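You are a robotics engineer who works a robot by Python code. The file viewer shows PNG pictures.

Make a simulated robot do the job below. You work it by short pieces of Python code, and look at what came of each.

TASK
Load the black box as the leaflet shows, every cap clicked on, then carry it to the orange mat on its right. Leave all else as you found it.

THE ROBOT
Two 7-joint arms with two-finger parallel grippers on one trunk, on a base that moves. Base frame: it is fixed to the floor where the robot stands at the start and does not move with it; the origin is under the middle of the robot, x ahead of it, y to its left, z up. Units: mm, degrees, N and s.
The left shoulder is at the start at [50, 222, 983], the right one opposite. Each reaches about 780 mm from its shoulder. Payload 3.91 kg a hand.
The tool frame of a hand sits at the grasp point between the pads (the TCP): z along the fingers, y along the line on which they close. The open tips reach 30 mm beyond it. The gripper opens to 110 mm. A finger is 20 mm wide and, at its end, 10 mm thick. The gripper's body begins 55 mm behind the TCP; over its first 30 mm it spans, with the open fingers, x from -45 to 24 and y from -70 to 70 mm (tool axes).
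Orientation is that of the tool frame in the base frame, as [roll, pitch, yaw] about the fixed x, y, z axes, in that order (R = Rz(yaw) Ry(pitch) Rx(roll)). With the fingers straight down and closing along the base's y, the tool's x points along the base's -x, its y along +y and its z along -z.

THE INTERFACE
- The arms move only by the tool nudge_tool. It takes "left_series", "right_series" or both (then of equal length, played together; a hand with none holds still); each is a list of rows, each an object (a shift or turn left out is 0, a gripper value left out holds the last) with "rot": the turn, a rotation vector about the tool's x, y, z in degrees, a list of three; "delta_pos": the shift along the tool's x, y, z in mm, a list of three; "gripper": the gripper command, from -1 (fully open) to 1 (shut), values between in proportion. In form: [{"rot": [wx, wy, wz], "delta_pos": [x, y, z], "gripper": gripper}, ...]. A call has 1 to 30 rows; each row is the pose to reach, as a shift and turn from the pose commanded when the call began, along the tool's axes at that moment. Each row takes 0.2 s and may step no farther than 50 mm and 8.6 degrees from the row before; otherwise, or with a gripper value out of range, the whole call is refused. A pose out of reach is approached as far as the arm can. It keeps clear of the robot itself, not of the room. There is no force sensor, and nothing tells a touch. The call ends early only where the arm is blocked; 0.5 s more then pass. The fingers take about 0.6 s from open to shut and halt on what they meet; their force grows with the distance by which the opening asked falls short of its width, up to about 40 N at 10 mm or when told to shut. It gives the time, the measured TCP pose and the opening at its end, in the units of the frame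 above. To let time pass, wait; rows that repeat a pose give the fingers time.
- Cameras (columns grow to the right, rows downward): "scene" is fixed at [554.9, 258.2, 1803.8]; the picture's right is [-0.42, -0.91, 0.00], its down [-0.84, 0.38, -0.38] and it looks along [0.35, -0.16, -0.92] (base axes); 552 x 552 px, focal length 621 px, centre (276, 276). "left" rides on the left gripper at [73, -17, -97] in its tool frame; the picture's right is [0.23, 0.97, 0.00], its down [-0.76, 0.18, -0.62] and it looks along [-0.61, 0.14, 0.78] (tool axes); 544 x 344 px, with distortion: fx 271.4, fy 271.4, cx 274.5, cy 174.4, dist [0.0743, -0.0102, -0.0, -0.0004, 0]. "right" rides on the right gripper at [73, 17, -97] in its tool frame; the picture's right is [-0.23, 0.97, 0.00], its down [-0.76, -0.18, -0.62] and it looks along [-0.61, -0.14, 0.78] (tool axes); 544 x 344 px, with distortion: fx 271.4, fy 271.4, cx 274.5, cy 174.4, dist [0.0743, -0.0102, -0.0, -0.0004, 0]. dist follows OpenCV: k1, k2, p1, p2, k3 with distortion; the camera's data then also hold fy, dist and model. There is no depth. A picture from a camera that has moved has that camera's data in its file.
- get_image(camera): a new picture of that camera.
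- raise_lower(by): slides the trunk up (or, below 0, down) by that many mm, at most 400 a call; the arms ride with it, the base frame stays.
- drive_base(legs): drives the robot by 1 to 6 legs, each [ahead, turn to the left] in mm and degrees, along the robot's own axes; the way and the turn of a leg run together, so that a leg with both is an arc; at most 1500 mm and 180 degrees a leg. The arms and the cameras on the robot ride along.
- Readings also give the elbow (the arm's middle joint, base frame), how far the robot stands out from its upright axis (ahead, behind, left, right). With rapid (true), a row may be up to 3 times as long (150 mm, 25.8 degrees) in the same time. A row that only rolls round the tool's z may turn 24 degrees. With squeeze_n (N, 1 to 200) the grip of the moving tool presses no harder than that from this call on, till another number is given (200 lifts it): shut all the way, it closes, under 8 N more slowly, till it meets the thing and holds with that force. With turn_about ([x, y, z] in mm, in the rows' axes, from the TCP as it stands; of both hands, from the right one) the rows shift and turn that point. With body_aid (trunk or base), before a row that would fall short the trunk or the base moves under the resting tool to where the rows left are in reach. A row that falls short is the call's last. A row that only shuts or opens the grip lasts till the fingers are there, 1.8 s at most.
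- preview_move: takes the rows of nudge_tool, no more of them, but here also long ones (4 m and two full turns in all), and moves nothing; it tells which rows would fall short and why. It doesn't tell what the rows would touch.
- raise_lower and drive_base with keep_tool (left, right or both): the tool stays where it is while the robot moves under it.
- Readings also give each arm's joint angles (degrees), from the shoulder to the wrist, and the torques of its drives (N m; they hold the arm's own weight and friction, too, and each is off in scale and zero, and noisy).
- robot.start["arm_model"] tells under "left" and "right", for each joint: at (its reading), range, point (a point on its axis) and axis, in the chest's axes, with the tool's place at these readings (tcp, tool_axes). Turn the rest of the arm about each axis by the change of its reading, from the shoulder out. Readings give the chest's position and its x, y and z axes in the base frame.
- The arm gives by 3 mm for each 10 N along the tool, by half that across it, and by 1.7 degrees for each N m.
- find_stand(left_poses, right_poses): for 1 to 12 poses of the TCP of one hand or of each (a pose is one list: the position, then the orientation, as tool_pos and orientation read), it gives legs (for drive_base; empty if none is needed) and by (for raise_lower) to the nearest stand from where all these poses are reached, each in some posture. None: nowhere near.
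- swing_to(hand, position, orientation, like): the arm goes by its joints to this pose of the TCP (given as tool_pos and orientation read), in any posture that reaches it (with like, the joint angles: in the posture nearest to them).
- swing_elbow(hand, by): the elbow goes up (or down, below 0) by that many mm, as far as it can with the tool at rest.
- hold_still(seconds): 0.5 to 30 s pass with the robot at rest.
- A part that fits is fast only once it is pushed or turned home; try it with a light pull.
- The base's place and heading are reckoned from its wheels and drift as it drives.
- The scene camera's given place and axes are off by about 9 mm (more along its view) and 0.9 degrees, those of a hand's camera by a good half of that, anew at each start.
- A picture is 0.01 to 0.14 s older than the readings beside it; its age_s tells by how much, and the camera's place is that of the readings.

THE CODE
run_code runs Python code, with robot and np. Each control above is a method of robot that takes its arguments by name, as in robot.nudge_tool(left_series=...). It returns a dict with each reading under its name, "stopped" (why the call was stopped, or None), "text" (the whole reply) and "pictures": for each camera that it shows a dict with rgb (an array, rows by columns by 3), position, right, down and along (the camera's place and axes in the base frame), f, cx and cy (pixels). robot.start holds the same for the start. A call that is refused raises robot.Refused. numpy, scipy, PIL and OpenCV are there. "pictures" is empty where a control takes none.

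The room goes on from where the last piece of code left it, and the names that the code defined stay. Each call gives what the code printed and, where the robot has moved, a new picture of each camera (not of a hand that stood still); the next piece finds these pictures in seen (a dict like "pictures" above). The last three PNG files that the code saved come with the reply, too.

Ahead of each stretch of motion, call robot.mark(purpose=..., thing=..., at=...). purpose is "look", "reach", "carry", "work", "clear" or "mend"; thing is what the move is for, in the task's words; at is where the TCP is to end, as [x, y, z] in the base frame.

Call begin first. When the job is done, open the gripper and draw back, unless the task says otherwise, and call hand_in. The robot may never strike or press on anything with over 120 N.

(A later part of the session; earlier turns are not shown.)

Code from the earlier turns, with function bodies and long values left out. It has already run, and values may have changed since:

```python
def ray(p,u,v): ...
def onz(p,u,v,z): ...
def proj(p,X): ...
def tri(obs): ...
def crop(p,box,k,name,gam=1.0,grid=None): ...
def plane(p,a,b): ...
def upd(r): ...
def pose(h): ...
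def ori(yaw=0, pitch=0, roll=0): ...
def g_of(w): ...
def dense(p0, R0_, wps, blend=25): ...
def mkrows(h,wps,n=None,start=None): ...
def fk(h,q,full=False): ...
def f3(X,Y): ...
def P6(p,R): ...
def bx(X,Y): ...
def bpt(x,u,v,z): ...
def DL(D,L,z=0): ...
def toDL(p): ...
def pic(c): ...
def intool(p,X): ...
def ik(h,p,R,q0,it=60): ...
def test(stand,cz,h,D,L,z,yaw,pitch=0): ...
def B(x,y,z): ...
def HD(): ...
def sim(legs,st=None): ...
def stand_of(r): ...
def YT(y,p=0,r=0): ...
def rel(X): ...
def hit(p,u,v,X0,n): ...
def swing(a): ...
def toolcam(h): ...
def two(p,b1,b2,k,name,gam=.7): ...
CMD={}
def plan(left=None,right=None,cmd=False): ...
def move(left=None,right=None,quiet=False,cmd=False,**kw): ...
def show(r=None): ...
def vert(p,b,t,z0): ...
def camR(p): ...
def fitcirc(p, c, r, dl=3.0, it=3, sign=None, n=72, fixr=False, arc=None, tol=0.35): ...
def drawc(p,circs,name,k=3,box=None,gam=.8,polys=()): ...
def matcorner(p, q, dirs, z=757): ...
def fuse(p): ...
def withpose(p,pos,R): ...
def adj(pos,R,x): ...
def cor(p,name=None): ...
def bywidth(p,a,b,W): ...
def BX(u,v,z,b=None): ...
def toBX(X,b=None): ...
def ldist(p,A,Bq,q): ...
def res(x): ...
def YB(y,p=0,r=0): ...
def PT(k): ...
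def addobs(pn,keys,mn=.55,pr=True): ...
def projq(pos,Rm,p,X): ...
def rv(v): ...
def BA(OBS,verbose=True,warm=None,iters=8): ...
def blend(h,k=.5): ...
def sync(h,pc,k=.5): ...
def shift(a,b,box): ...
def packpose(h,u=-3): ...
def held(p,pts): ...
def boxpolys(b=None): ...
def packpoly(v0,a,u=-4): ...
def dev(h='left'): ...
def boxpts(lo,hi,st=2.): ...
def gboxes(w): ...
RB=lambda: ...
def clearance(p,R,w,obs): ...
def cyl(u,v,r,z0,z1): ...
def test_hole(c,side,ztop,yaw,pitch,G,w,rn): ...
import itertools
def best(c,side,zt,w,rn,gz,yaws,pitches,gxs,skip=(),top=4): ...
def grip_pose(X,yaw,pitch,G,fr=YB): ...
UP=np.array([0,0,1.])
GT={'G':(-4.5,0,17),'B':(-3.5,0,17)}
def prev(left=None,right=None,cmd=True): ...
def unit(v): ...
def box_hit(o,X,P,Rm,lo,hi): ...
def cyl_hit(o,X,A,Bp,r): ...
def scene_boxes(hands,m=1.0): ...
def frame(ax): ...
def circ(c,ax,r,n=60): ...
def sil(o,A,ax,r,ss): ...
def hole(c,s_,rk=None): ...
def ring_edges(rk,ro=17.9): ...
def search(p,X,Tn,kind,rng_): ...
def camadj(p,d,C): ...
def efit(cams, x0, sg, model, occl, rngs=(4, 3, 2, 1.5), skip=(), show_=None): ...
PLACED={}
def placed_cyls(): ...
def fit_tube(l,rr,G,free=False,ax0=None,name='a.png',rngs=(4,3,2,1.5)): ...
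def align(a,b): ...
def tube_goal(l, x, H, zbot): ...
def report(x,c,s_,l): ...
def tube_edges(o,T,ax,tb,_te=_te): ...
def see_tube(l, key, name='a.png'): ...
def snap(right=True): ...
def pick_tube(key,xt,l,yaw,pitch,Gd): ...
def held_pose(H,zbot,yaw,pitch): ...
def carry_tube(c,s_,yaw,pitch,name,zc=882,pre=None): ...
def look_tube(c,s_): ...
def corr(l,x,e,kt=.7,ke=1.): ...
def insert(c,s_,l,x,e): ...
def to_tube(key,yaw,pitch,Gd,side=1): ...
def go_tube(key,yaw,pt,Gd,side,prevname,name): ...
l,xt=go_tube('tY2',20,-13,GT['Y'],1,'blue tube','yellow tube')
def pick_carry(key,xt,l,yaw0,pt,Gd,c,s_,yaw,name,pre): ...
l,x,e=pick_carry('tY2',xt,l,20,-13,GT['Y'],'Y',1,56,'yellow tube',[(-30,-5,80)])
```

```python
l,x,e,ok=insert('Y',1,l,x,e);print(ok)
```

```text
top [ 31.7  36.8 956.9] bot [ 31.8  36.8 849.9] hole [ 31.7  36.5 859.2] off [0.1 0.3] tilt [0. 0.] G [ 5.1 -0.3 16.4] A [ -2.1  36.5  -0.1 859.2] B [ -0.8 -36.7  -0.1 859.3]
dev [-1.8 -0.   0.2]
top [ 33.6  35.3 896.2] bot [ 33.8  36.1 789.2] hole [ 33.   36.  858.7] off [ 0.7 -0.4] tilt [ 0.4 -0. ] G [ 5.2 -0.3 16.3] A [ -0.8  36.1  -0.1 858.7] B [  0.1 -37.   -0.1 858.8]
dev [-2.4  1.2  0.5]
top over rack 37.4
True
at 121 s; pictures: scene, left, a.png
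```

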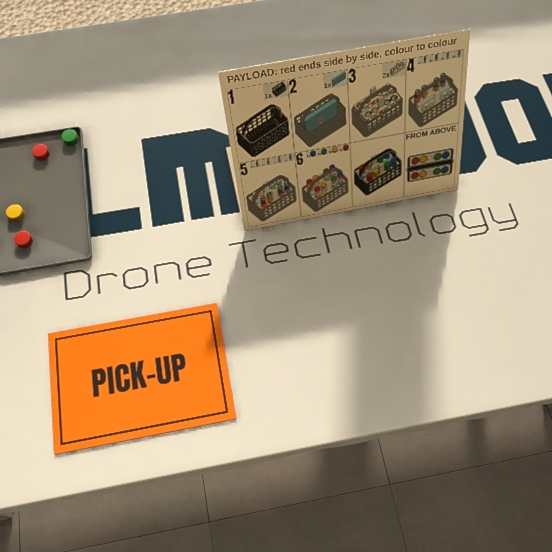

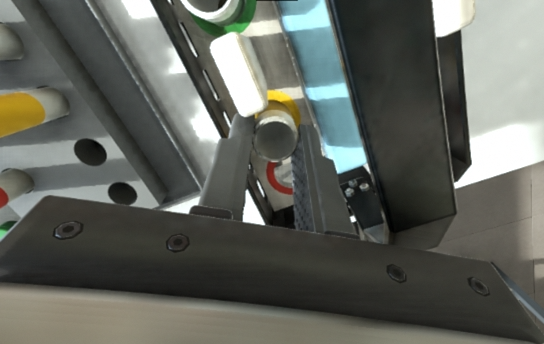

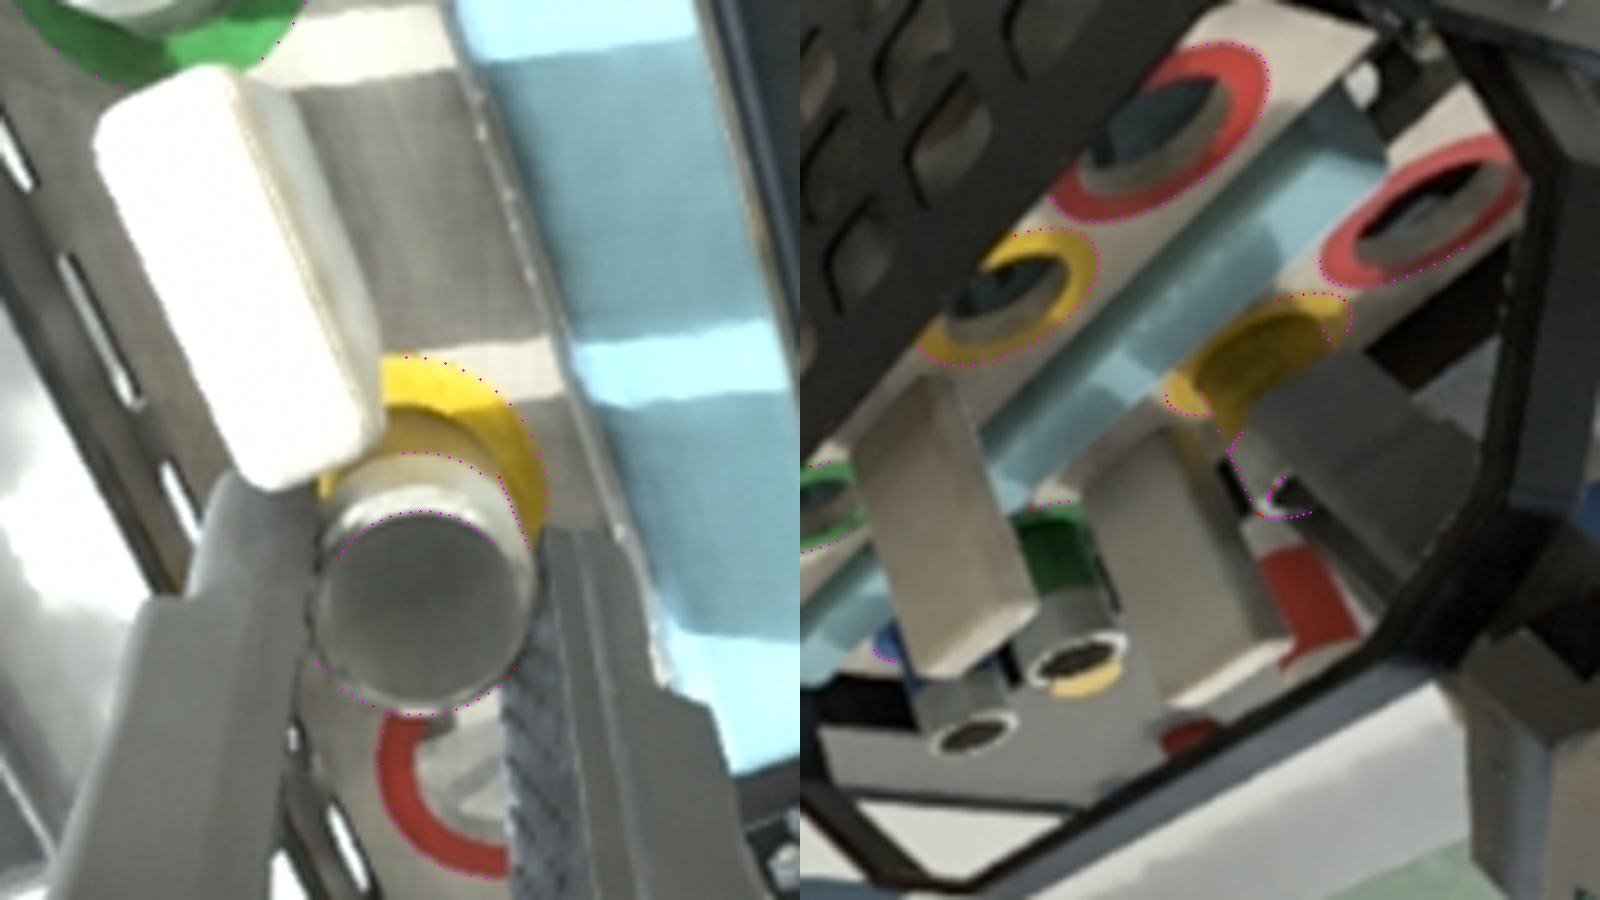

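```python
PLACED['Y',1]=dict(z=896,r=12)
print(test_hole('R',1,896,44,-14,GT['R'],28,12))
l,xt=go_tube('tR2',38,-14,GT['R'],1,'yellow tube','red tube')
if l is not None:
    l,x,e=pick_carry('tR2',xt,l,38,-14,GT['R'],'R',1,44,'red tube',[(-30,12,80)])
```

```text
{'handle': 4.5, 'tab': 34.0, 'rim': 6.9, 'pack': 18.6, 'nb': 6.0}
t 123.9 stopped None chest [1290.7, 1085.7, 1101.4]
  left DL [ 613.3 1565.8  899.7] yaw 37.0 pitch -13.9 roll -0.2 w 40.2 dev [-0.6  1.9  0.9] q [118.0, 105.0, -119.0, 138.0, -97.0, 80.0, 4.0]
  right DL [ 107.3 1634.1 1030.7] yaw -60.1 pitch 27.0 roll 0.0 w 7.0 dev [-1.6 -0.8  0.7] q [110.0, 58.0, -92.0, 120.0, -79.0, 70.0, -169.0]
tR2 at [ 607.5 1559.   865.3] map [ 607.9 1559.3  865.2] tilt [0.4 0.4] in tool [ 0.3 -1.  34.8]
tR2 at [ 608.  1558.7  865.4] map [ 607.9 1559.3  865.2] tilt [0.2 0.4] in tool [ 3.2 -1.2 17.5]
tR2 at [ 607.5 1559.4  865.4] map [ 607.9 1559.3  865.2] tilt [0.2 0.2] in tool [ 3.1 -0.4 17.5]
w 22.8
t 128.1 stopped None chest [1290.7, 1085.7, 1101.9]
  left DL [ 370.  1621.2  989.1] yaw 43.1 pitch -14.2 roll 0.1 w 22.8 dev [-0.  -0.9  0.9] q [122.0, 40.0, -105.0, 133.0, -82.0, 72.0, 66.0]
  right DL [ 107.6 1634.1 1030.9] yaw -60.0 pitch 27.0 roll 0.0 w 7.0 dev [-1.4 -0.9  0.9] q [110.0, 58.0, -92.0, 120.0, -79.0, 70.0, -169.0]
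top [ 70.4  35.5 972. ] bot [ 70.4  35.4 865. ] hole [ 71.2  37.4 858.8] off [-0.8 -2. ] tilt [-0.  0.] G [ 3.1 -0.1 17.8] A [ -0.7  37.5  -0.1 858.8] B [  0.3 -35.8  -0.  858.9]
dev [-0.2 -0.8  0.9]
at 128 s; pictures: scene, left, a.png
```

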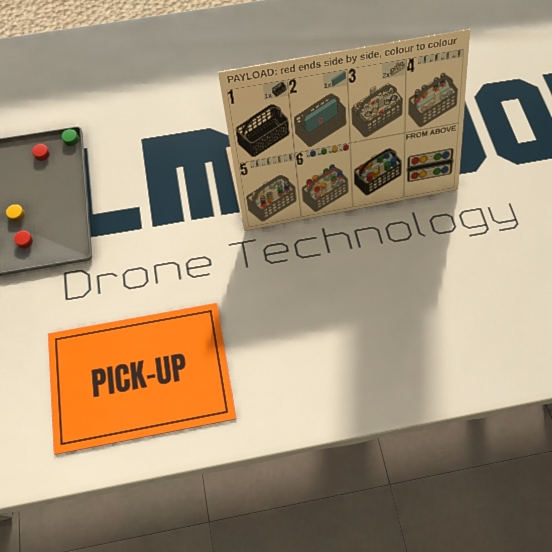

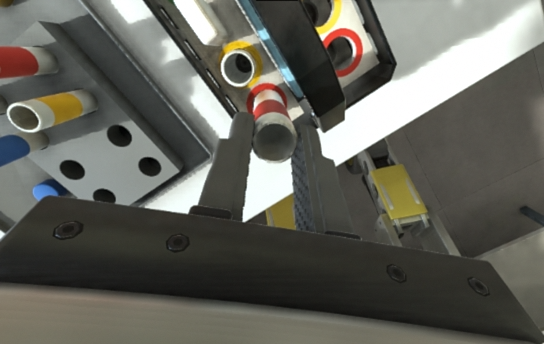

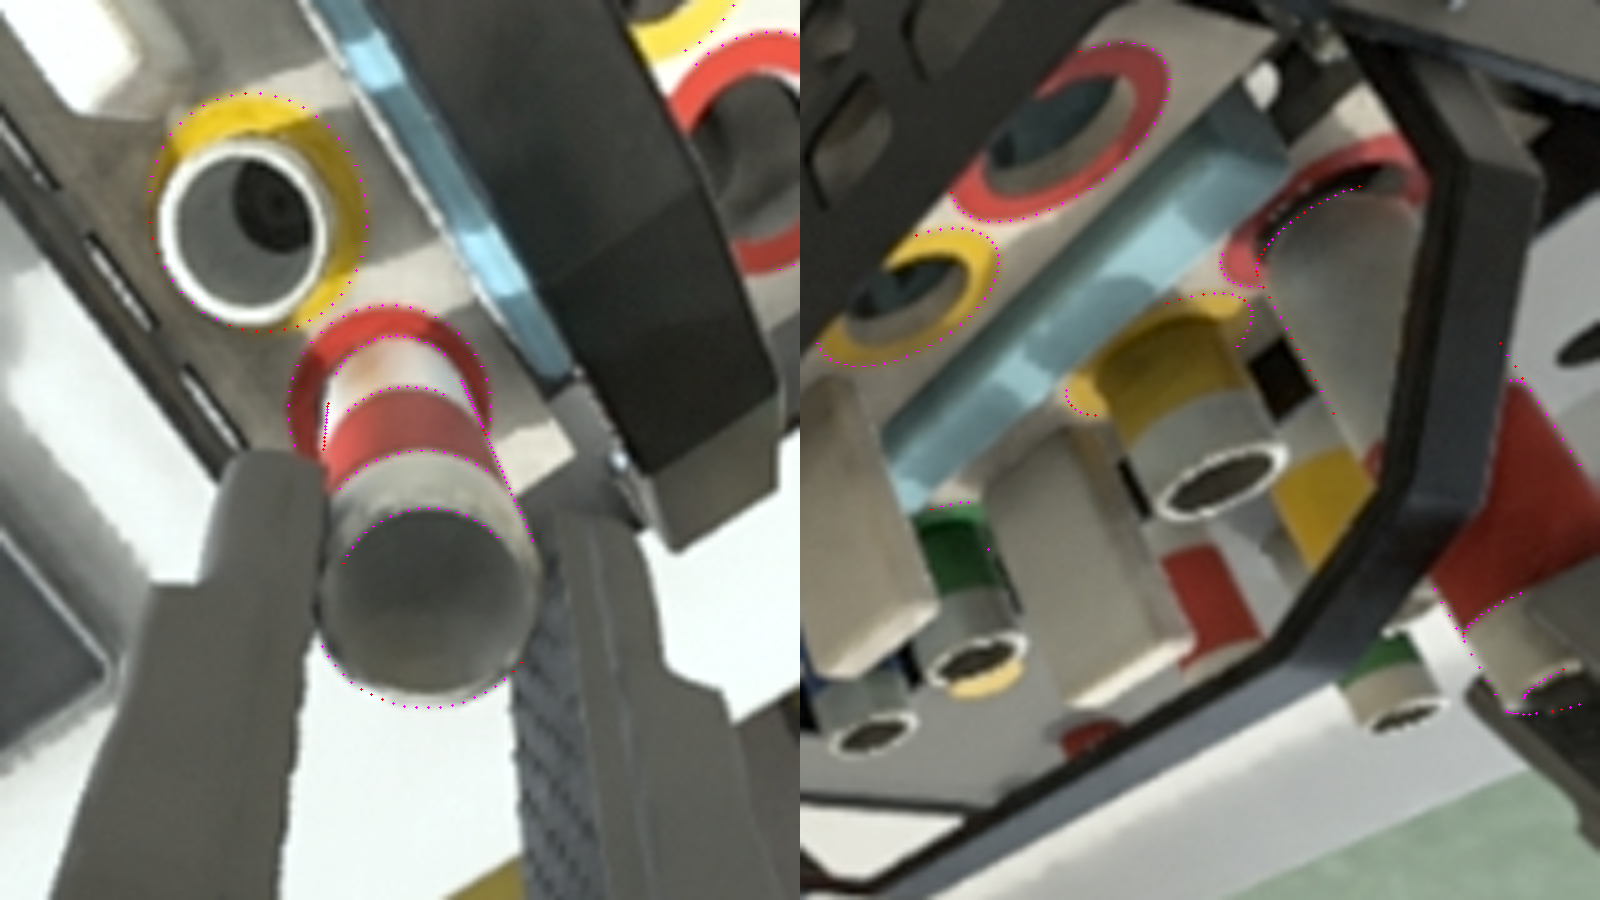

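```python
l,x,e,ok=insert('R',1,l,x,e);print(ok)
```

```text
top [ 71.6  37.4 956. ] bot [ 71.5  37.1 849. ] hole [ 71.4  36.6 858.4] off [0.  0.5] tilt [-0.1 -0. ] G [ 3.3 -0.1 17.6] A [ -0.5  36.8  -0.2 858.4] B [  0.7 -36.5   0.  858.5]
dev [-0.7 -0.2  0.4]
top [ 72.1  36.3 896.7] bot [ 72.6  37.7 789.8] hole [ 71.5  36.5 859. ] off [0.8 0.2] tilt [0.8 0.1] G [ 3.5 -0.2 17.1] A [ -0.4  36.8  -0.2 859. ] B [  0.7 -35.9  -0.1 859. ]
dev [-1.2  0.3  1.6]
top over rack 37.7
True
at 131 s; pictures: scene, left, a.png
```

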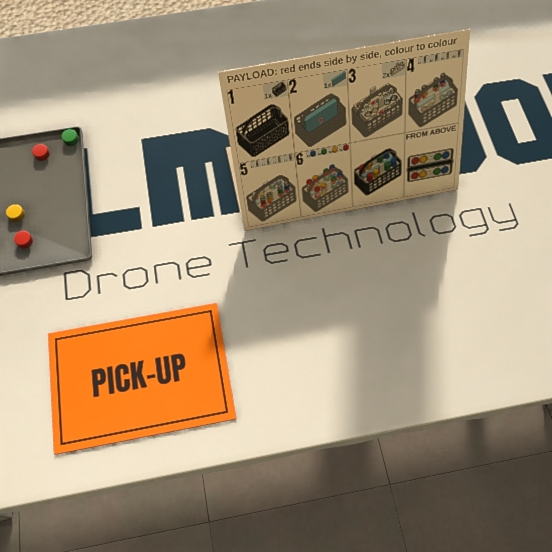

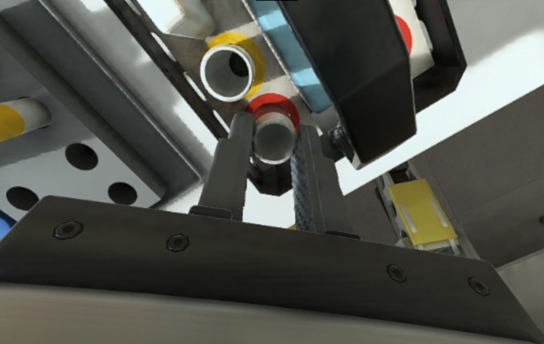

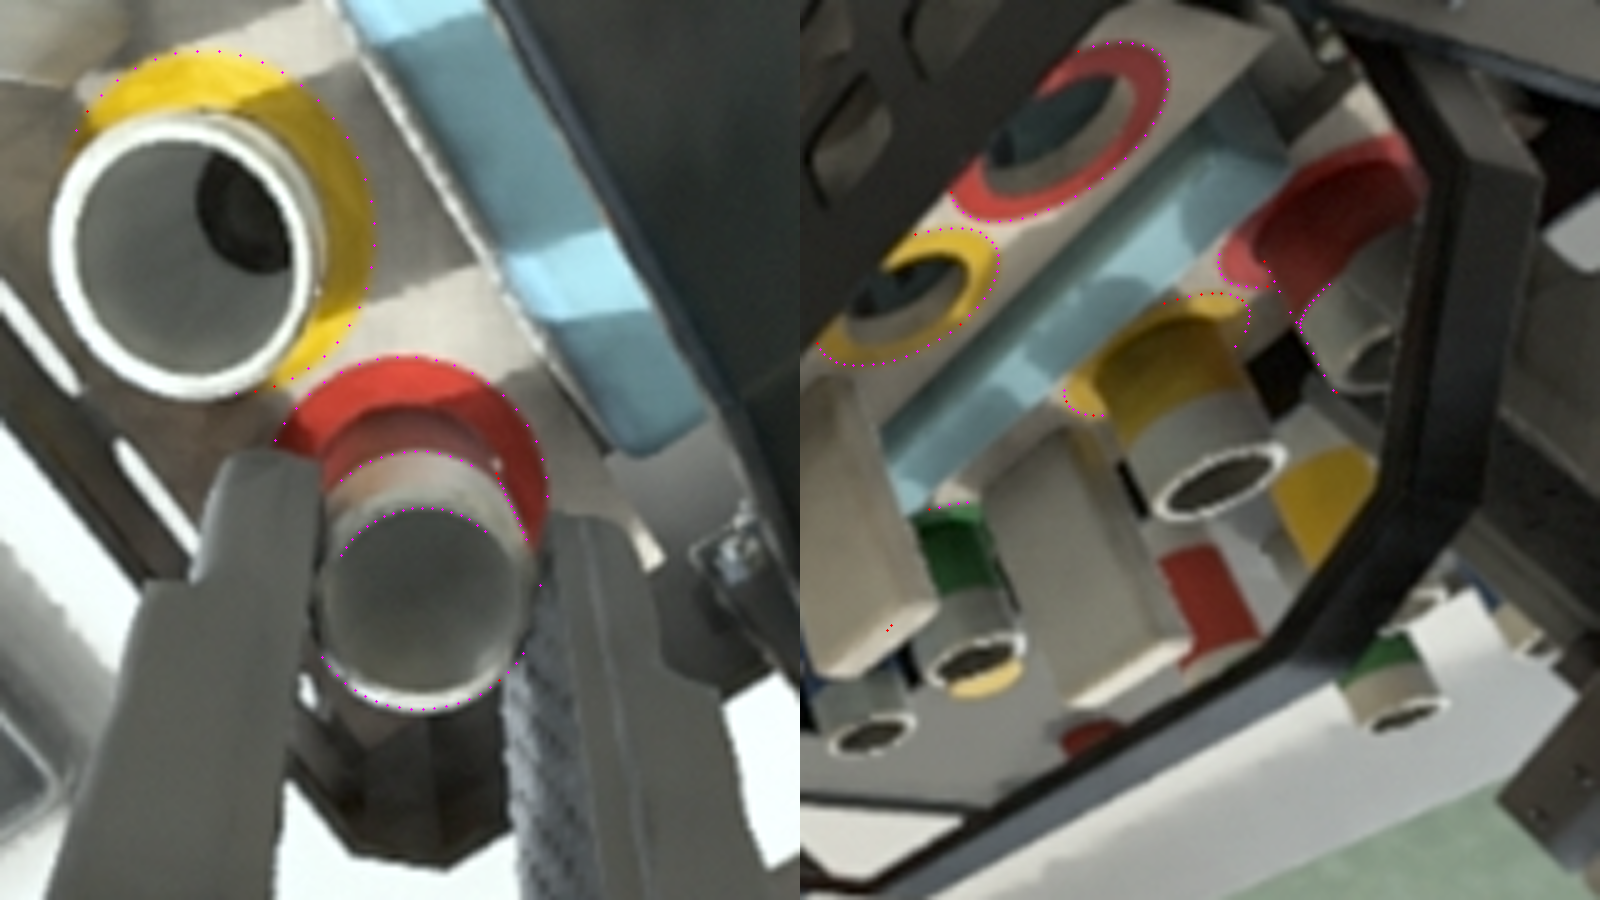

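```python
PLACED['R',1]=dict(z=896,r=12)
drawc(l,[],'b.png',3,polys=boxpolys())
print(test_hole('G',-1,896,56,15,GT['G'],28,12))
l,xt=go_tube('tG2',56,15,GT['G'],1,'red tube','green tube')
if l is not None:
    l,x,e=pick_carry('tG2',xt,l,56,15,GT['G'],'G',-1,56,'green tube',[(-15,3,120),(-80,18,190)])
```

```text
{'handle': 5.7, 'tab': 4.5, 'rim': 6.2, 'pack': 17.2, 'nb': 4.4}
t 134.1 stopped None chest [1290.8, 1085.8, 1101.4]
  left DL [ 597.8 1457.2  896.5] yaw 55.2 pitch 15.3 roll 0.2 w 39.7 dev [-3.6 -1.1 -1.9] q [111.0, 64.0, -121.0, 97.0, -78.0, 92.0, 16.0]
  right DL [ 107.4 1634.2 1030.9] yaw -60.1 pitch 27.0 roll 0.0 w 7.0 dev [-1.5 -0.7  0.9] q [110.0, 58.0, -92.0, 120.0, -79.0, 70.0, -169.0]
tG2 at [ 604.8 1465.   864.3] map [ 606.4 1465.5  865.2] tilt [0.6 0.2] in tool [-0.5 -1.2 34.1]
tG2 at [ 606.9 1465.7  864.8] map [ 606.4 1465.5  865.2] tilt [0.3 0.2] in tool [-5.1 -0.3 17.1]
tG2 at [ 606.7 1466.1  865.7] map [ 606.4 1465.5  865.2] tilt [0.1 0.1] in tool [-5.3 -0.2 17.7]
w 22.6
t 139.3 stopped None chest [1290.1, 1085.9, 1099.7]
  left DL [ 284.9 1506.5  988.3] yaw 55.1 pitch 15.0 roll 0.0 w 22.6 dev [-0.5  0.5  0.6] q [112.0, 12.0, -112.0, 71.0, -55.0, 94.0, 39.0]
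  right DL [ 107.4 1634.1 1031. ] yaw -60.1 pitch 27.0 roll 0.0 w 7.0 dev [-1.5 -0.8  1. ] q [110.0, 58.0, -92.0, 120.0, -79.0, 71.0, -169.0]
top [-34.  -36.2 972.4] bot [-32.6 -35.  865.5] hole [-33.5 -36.2 858.8] off [1.  1.3] tilt [0.8 0.6] G [-4.8 -0.1 17. ] A [ -0.8  36.4  -0.2 858.8] B [  0.3 -36.4  -0.3 858.8]
dev [-0.4  0.6  0.6]
at 139 s; pictures: scene, left, b.png, a.png
```

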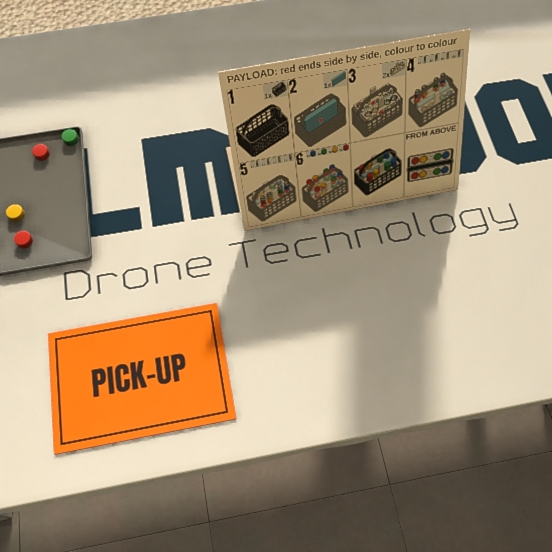

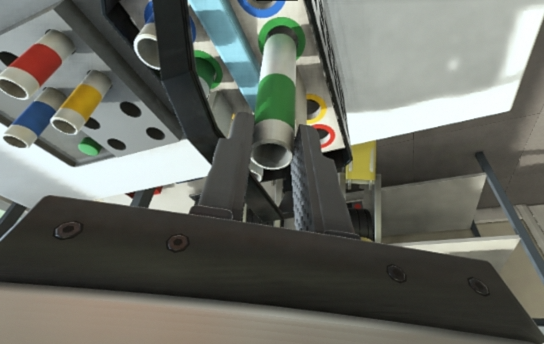

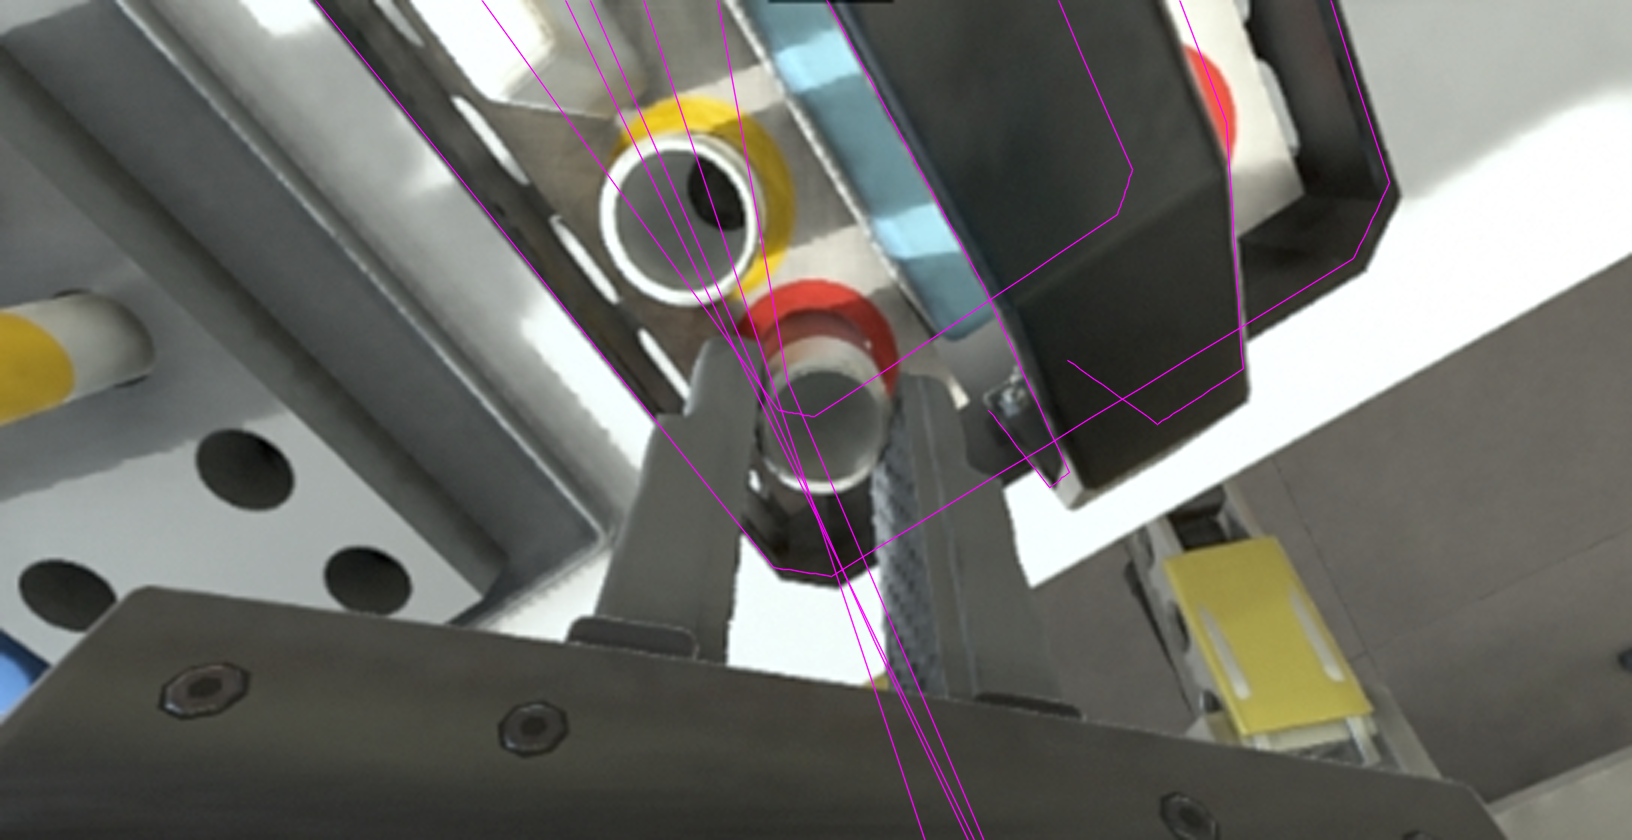

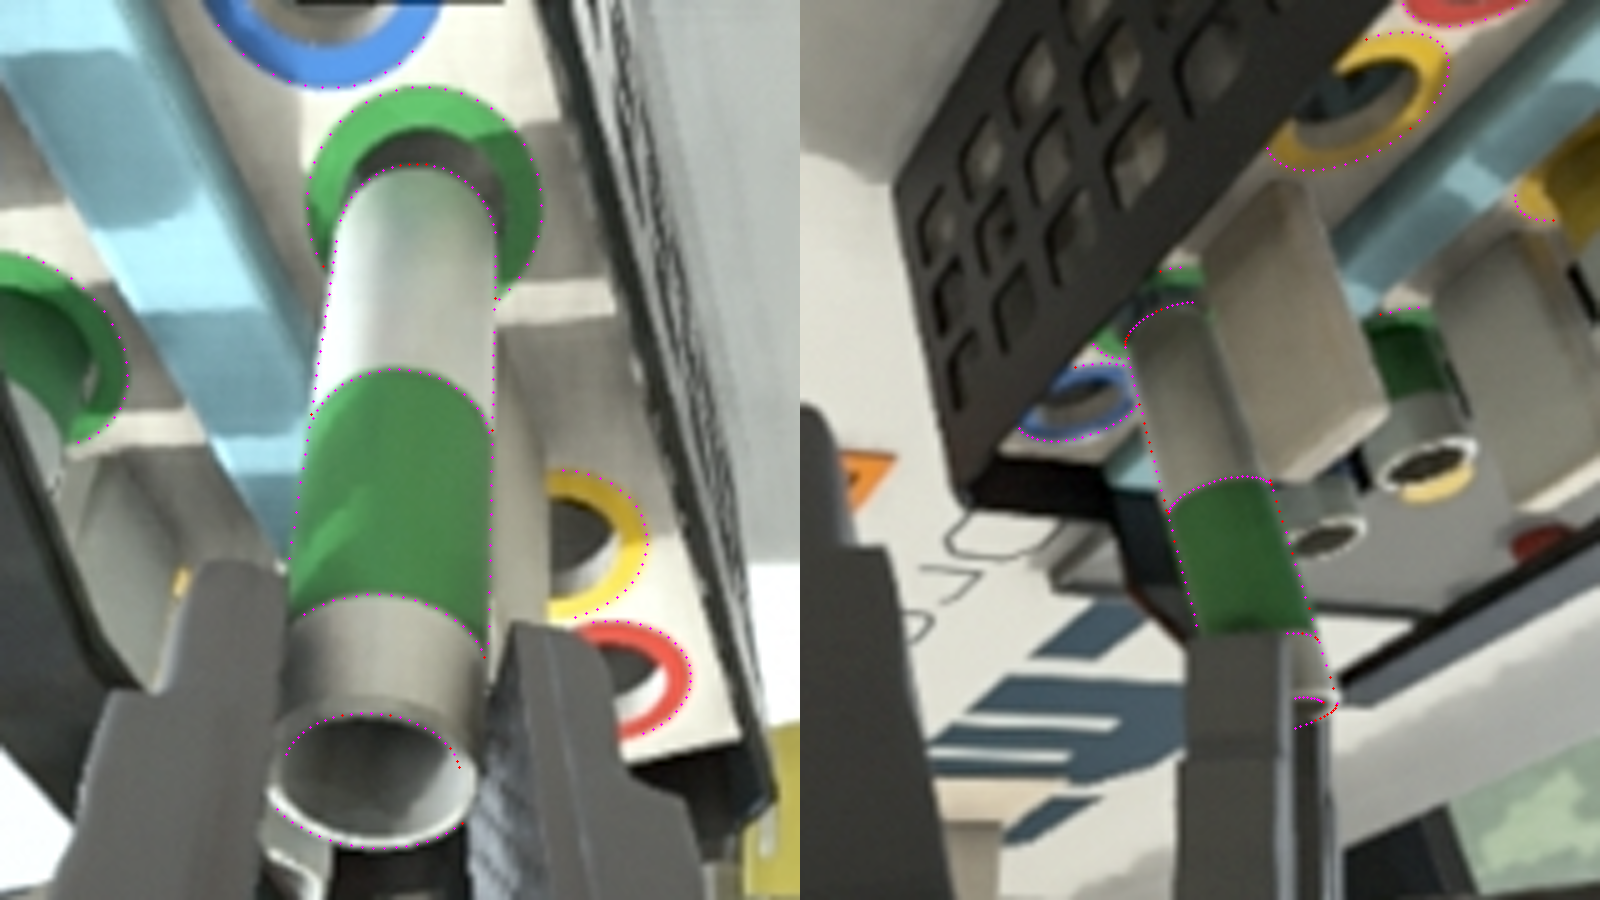

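```python
l,x,e,ok=insert('G',-1,l,x,e);print(ok)
```

```text
top [-35.  -36.7 956.8] bot [-35.4 -37.1 849.8] hole [-34.9 -36.7 859. ] off [-0.4 -0.4] tilt [-0.2 -0.2] G [-4.9 -0.  17. ] A [ -1.3  36.8  -0.2 858.9] B [ -1.1 -36.7  -0.1 859. ]
dev [-0.3 -0.9  1.1]
top [-32.7 -36.2 896.8] bot [-34.  -37.5 789.8] hole [-33.4 -36.8 858.9] off [0.3 0.1] tilt [-0.9 -0.5] G [-4.9 -0.2 17. ] A [ -0.8  36.6   0.1 858.6] B [  0.4 -36.8   0.  858.9]
dev [0.2 1.1 2.8]
top over rack 37.9
True
at 142 s; pictures: scene, left, a.png
```

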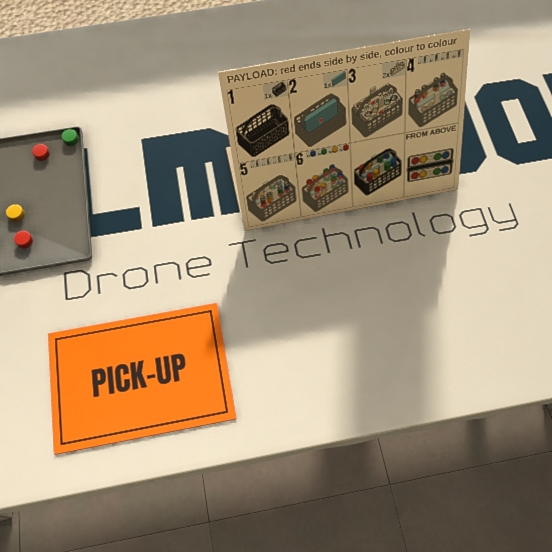

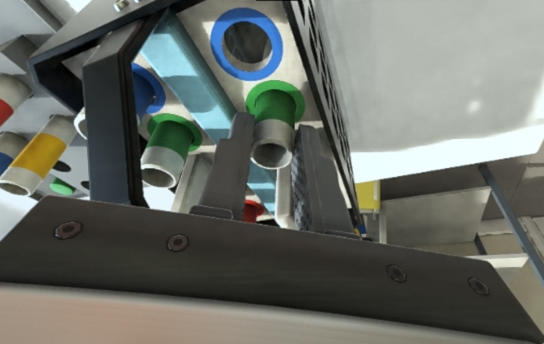

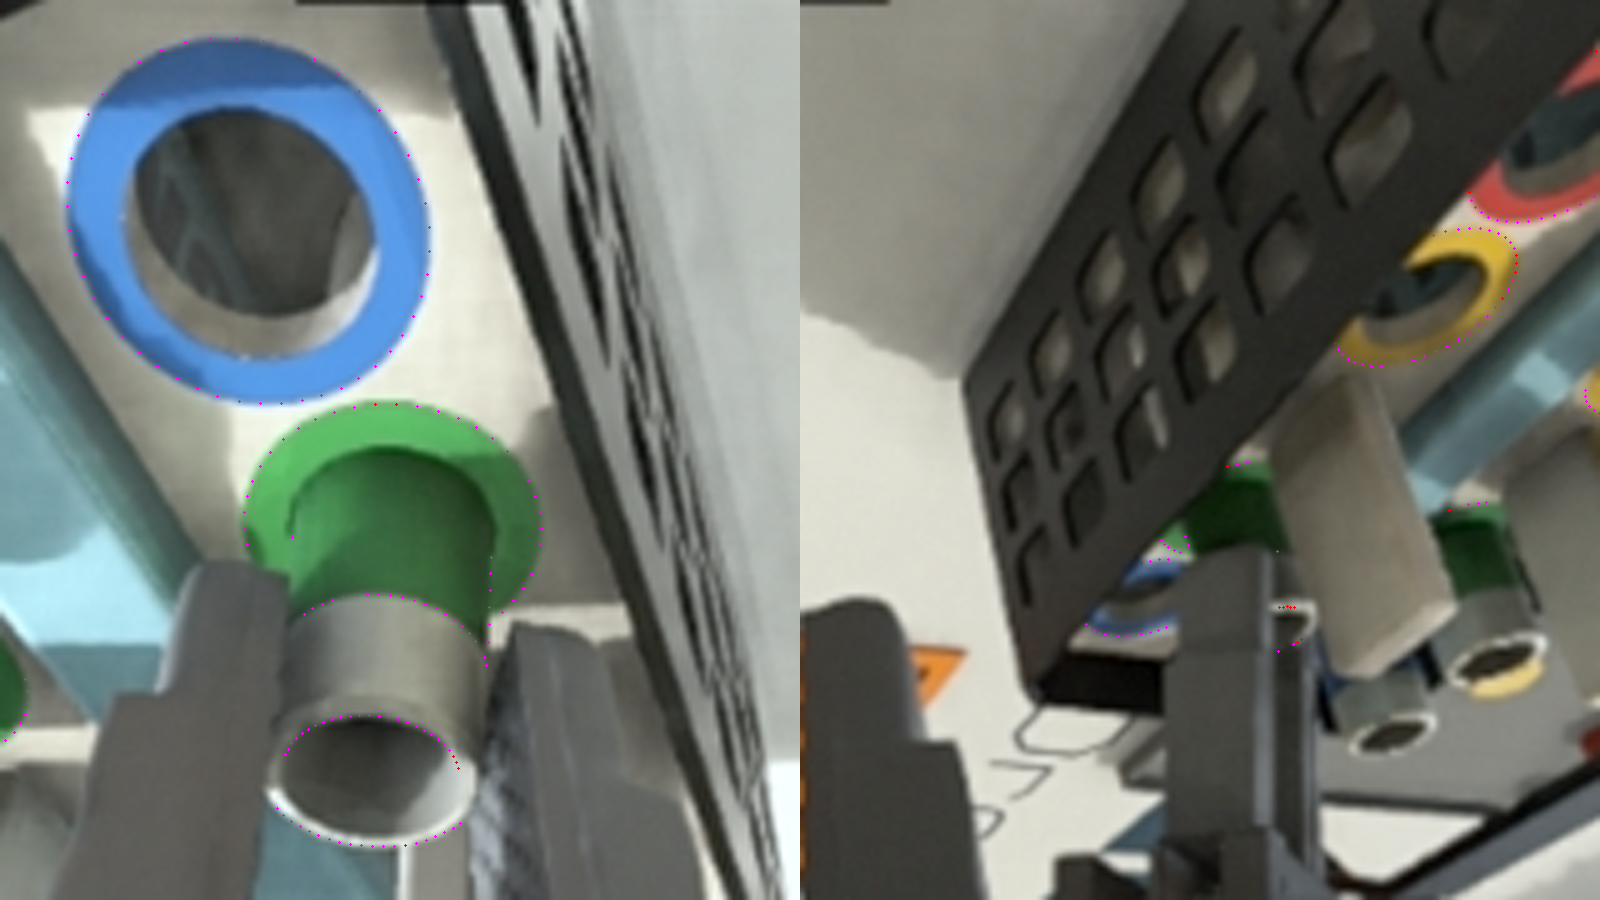

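```python
PLACED['G',-1]=dict(z=896,r=12)
l,xt=go_tube('tB2',44,15,GT['B'],-1,'green tube','blue tube')
if l is not None:
    l,x,e=pick_carry('tB2',xt,l,44,15,GT['B'],'B',-1,44,'blue tube',[(-15,-3,120),(-80,-14,190)])
```

```text
t 145.4 stopped None chest [1290.5, 1085.0, 1101.6]
  left DL [ 603.3 1507.7  898.6] yaw 43.0 pitch 15.0 roll -0.1 w 40.4 dev [ 1.8  0.7 -0.1] q [117.0, 70.0, -126.0, 112.0, -82.0, 92.0, 14.0]
  right DL [ 107.4 1634.1 1030.8] yaw -60.1 pitch 27.0 roll 0.0 w 7.0 dev [-1.5 -0.8  0.8] q [110.0, 58.0, -92.0, 120.0, -79.0, 70.0, -169.0]
tB2 at [ 607.6 1513.   864.5] map [ 607.2 1512.4  865.2] tilt [0.4 0.3] in tool [ 3.   0.9 34.4]
tB2 at [ 607.6 1513.4  865.4] map [ 607.2 1512.4  865.2] tilt [0.2 0.2] in tool [-4.7  0.3 17.3]
tB2 at [ 607.7 1512.2  865.3] map [ 607.2 1512.4  865.2] tilt [-0.2  0.7] in tool [-4.6 -0.1 17.4]
w 23.0
t 150.6 stopped None chest [1290.2, 1084.8, 1100.1]
  left DL [ 282.2 1469.5  986.7] yaw 43.0 pitch 14.5 roll -0.2 w 23.0 dev [-1.1  0.2 -1. ] q [109.0, 8.0, -112.0, 60.0, -59.0, 98.0, 21.0]
  right DL [ 107.5 1634.1 1030.8] yaw -60.1 pitch 27.0 roll 0.0 w 7.0 dev [-1.5 -0.9  0.8] q [110.0, 58.0, -92.0, 120.0, -79.0, 71.0, -169.0]
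top [-71.9 -38.2 971.5] bot [-71.3 -38.3 864.5] hole [-72.3 -36.9 858.7] off [ 1.1 -1.4] tilt [0.  0.3] G [-4.4 -0.2 17.2] A [ -1.4  36.4  -0.1 858.7] B [ -0.4 -37.   -0.1 858.7]
dev [-1.   0.4 -1. ]
at 151 s; pictures: scene, left, a.png
```

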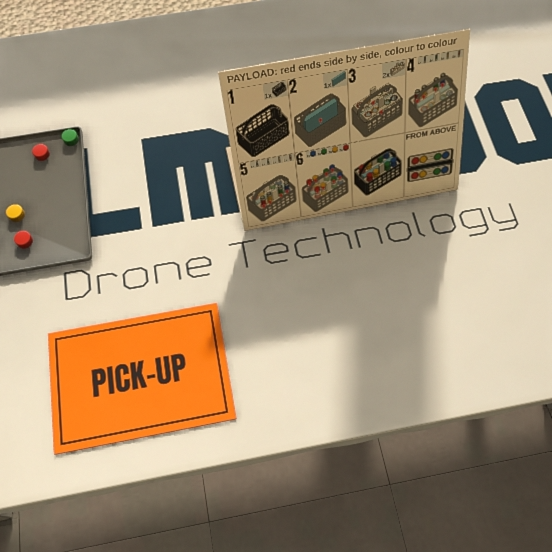

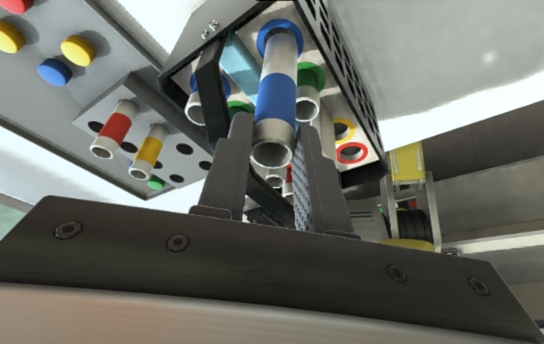

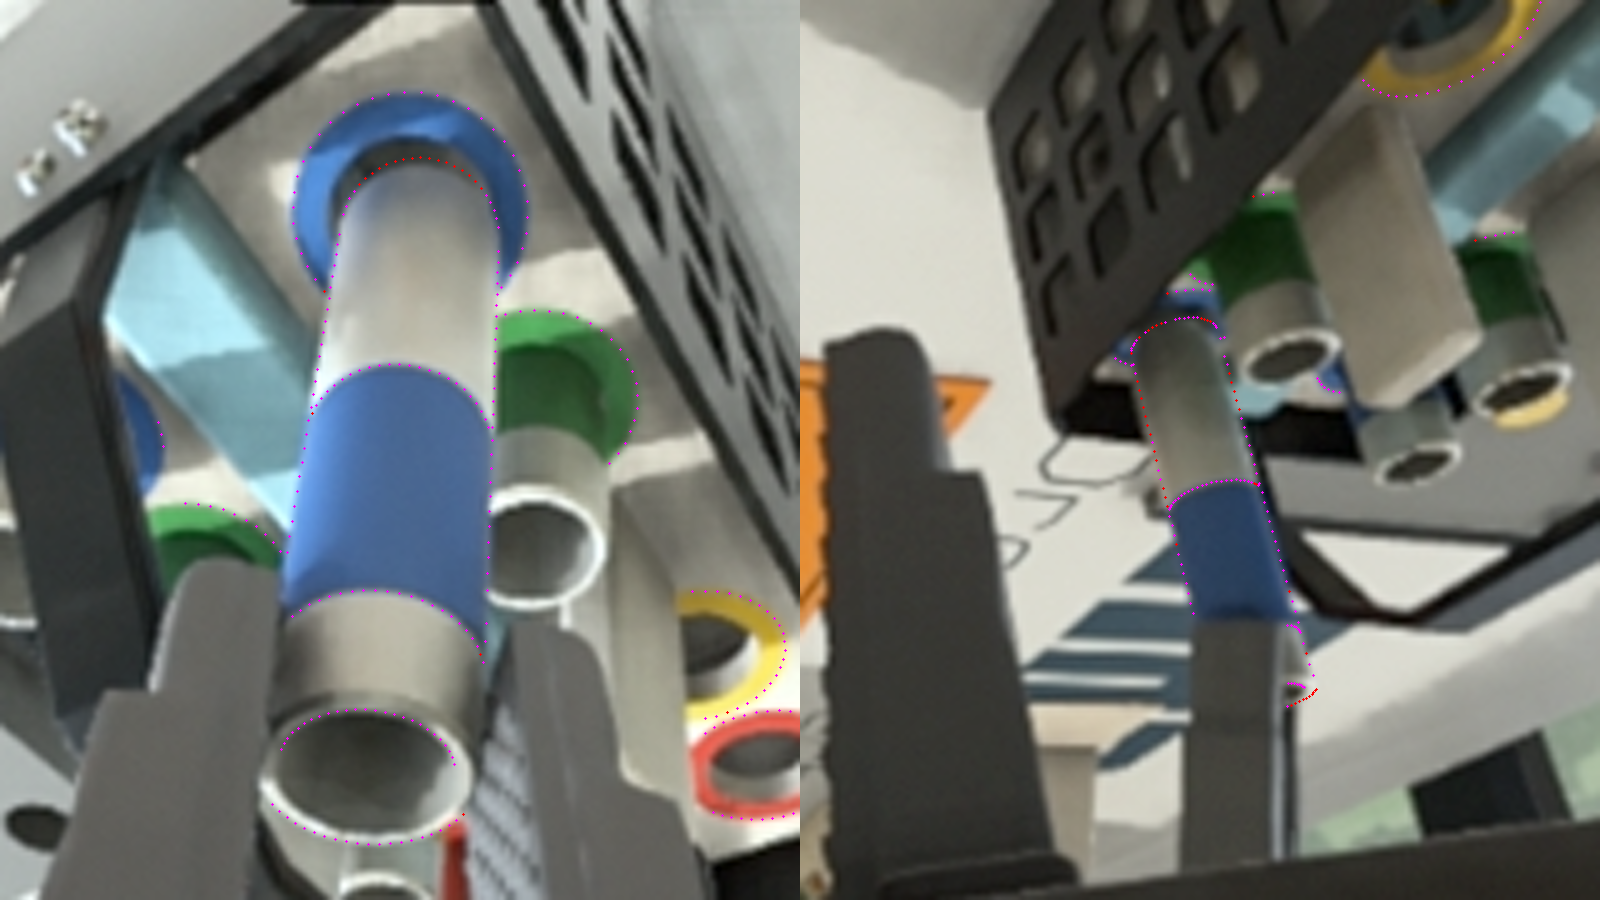

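```python
l,x,e,ok=insert('B',-1,l,x,e);print(ok)
```

```text
top [-73.2 -34.8 956.2] bot [-73.  -35.2 849.2] hole [-72.7 -35.5 859.6] off [-0.4  0.3] tilt [-0.2  0.1] G [-4.4 -0.1 17.1] A [ -0.8  37.9  -0.2 859.4] B [ -0.8 -35.5  -0.  859.6]
dev [ 0.7 -1.5 -0.4]
top [-73.2 -36.7 896.2] bot [-74.7 -37.4 789.2] hole [-73.1 -36.7 858.8] off [-0.6 -0.3] tilt [-0.6 -0.7] G [-4.4 -0.1 17.1] A [ -1.1  36.7  -0.1 858.7] B [ -1.2 -36.7  -0.  858.8]
dev [-0.6 -0.8 -0.1]
top over rack 37.4
True
at 153 s; pictures: scene, left, a.png
```

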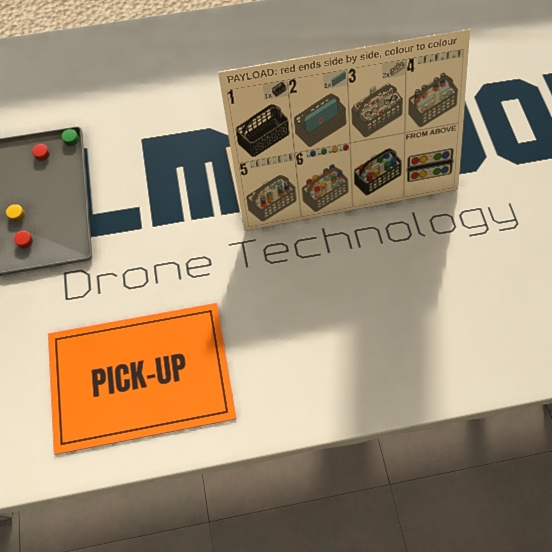

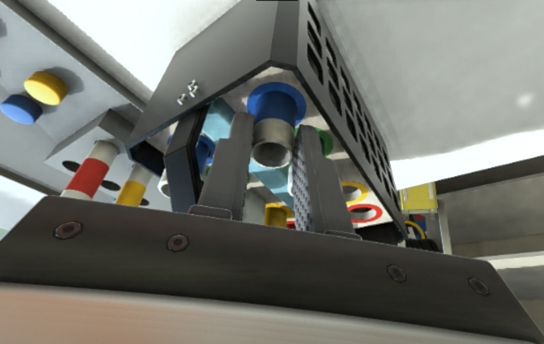

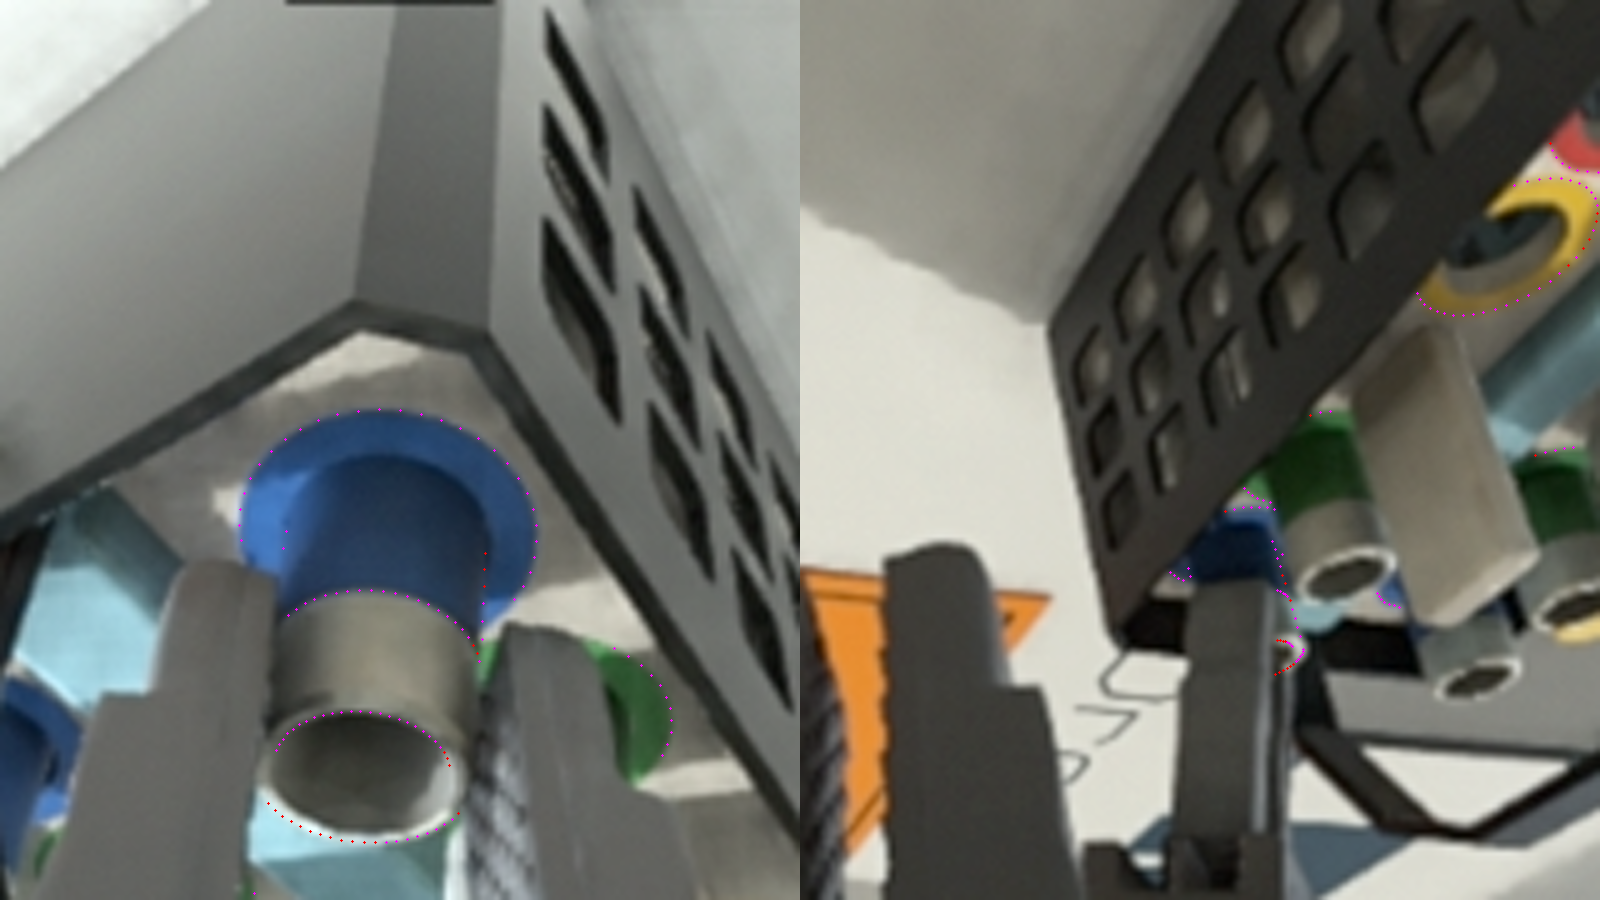

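```python
PLACED['B',-1]=dict(z=896,r=12)
def hpts(p,R,w):
    return np.vstack([p+R.apply(np.array(list(itertools.product(*[np.linspace(a,b,5) for a,b in zip(lo,hi)])))) for lo,hi in gboxes(w)])
from scipy.spatial import cKDTree
tr=cKDTree(hpts(*pose('right'),7))
for c,yaw in(('Y',124),('R',136)):
    print(c,[round(tr.query(hpts(*grip_pose(np.r_[hole(c,-1)[:2],z],yaw,-14,GT[c]),24))[0].min()) for z in(896,950,1000,1085)])
l,xt=go_tube('tY1',118,-14,GT['Y'],-1,'blue tube','yellow tube')
if l is not None:
    l,x,e=pick_carry('tY1',xt,l,118,-14,GT['Y'],'Y',-1,124,'yellow tube',[(-15,6,120),(-70,35,195)])
```

```text
Y [23, 35, 51, 76]
R [10, 20, 35, 61]
t 157.6 stopped None chest [1290.6, 1086.3, 1101.7]
  left DL [ 525.8 1520.4  897.8] yaw 117.2 pitch -14.0 roll 0.2 w 39.7 dev [-2.5 -0.8 -0.8] q [116.0, 64.0, -124.0, 130.0, -101.0, 80.0, 114.0]
  right DL [ 107.4 1633.9 1030.5] yaw -60.1 pitch 27.0 roll 0.0 w 7.0 dev [-1.6 -1.   0.5] q [109.0, 58.0, -92.0, 120.0, -79.0, 70.0, -169.0]
tY1 at [ 532.2 1513.9  864.7] map [ 532.2 1513.7  865.2] tilt [-0.4  0.4] in tool [ 0.3 -2.6 34.3]
tY1 at [ 532.5 1514.1  864.1] map [ 532.2 1513.7  865.2] tilt [-0.3  0.5] in tool [ 4.9  0.5 17.4]
tY1 at [ 533.3 1514.5  864.6] map [ 532.2 1513.7  865.2] tilt [-0.9  0.2] in tool [ 5.1 -0.3 17.1]
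w 22.4
t 162.6 stopped None chest [1291.3, 1084.9, 1100.5]
  left DL [ 285.5 1587.2  986.6] yaw 122.9 pitch -14.0 roll -1.1 w 22.4 dev [-0.7 -0.1 -0.7] q [121.0, 12.0, -110.0, 102.0, -71.0, 84.0, 138.0]
  right DL [ 107.4 1634.1 1030.8] yaw -60.1 pitch 27.0 roll 0.0 w 7.0 dev [-1.5 -0.8  0.8] q [110.0, 58.0, -92.0, 120.0, -79.0, 71.0, -169.0]
top [ 33.4 -36.8 971.5] bot [ 33.7 -36.6 864.5] hole [ 33.3 -36.4 859. ] off [ 0.4 -0.2] tilt [0.1 0.1] G [ 5.1 -0.4 17.1] A [ -0.5  37.3  -0.1 858.8] B [ -0.5 -36.4   0.1 859. ]
dev [-0.7  0.  -0.7]
at 163 s; pictures: scene, left, a.png
```

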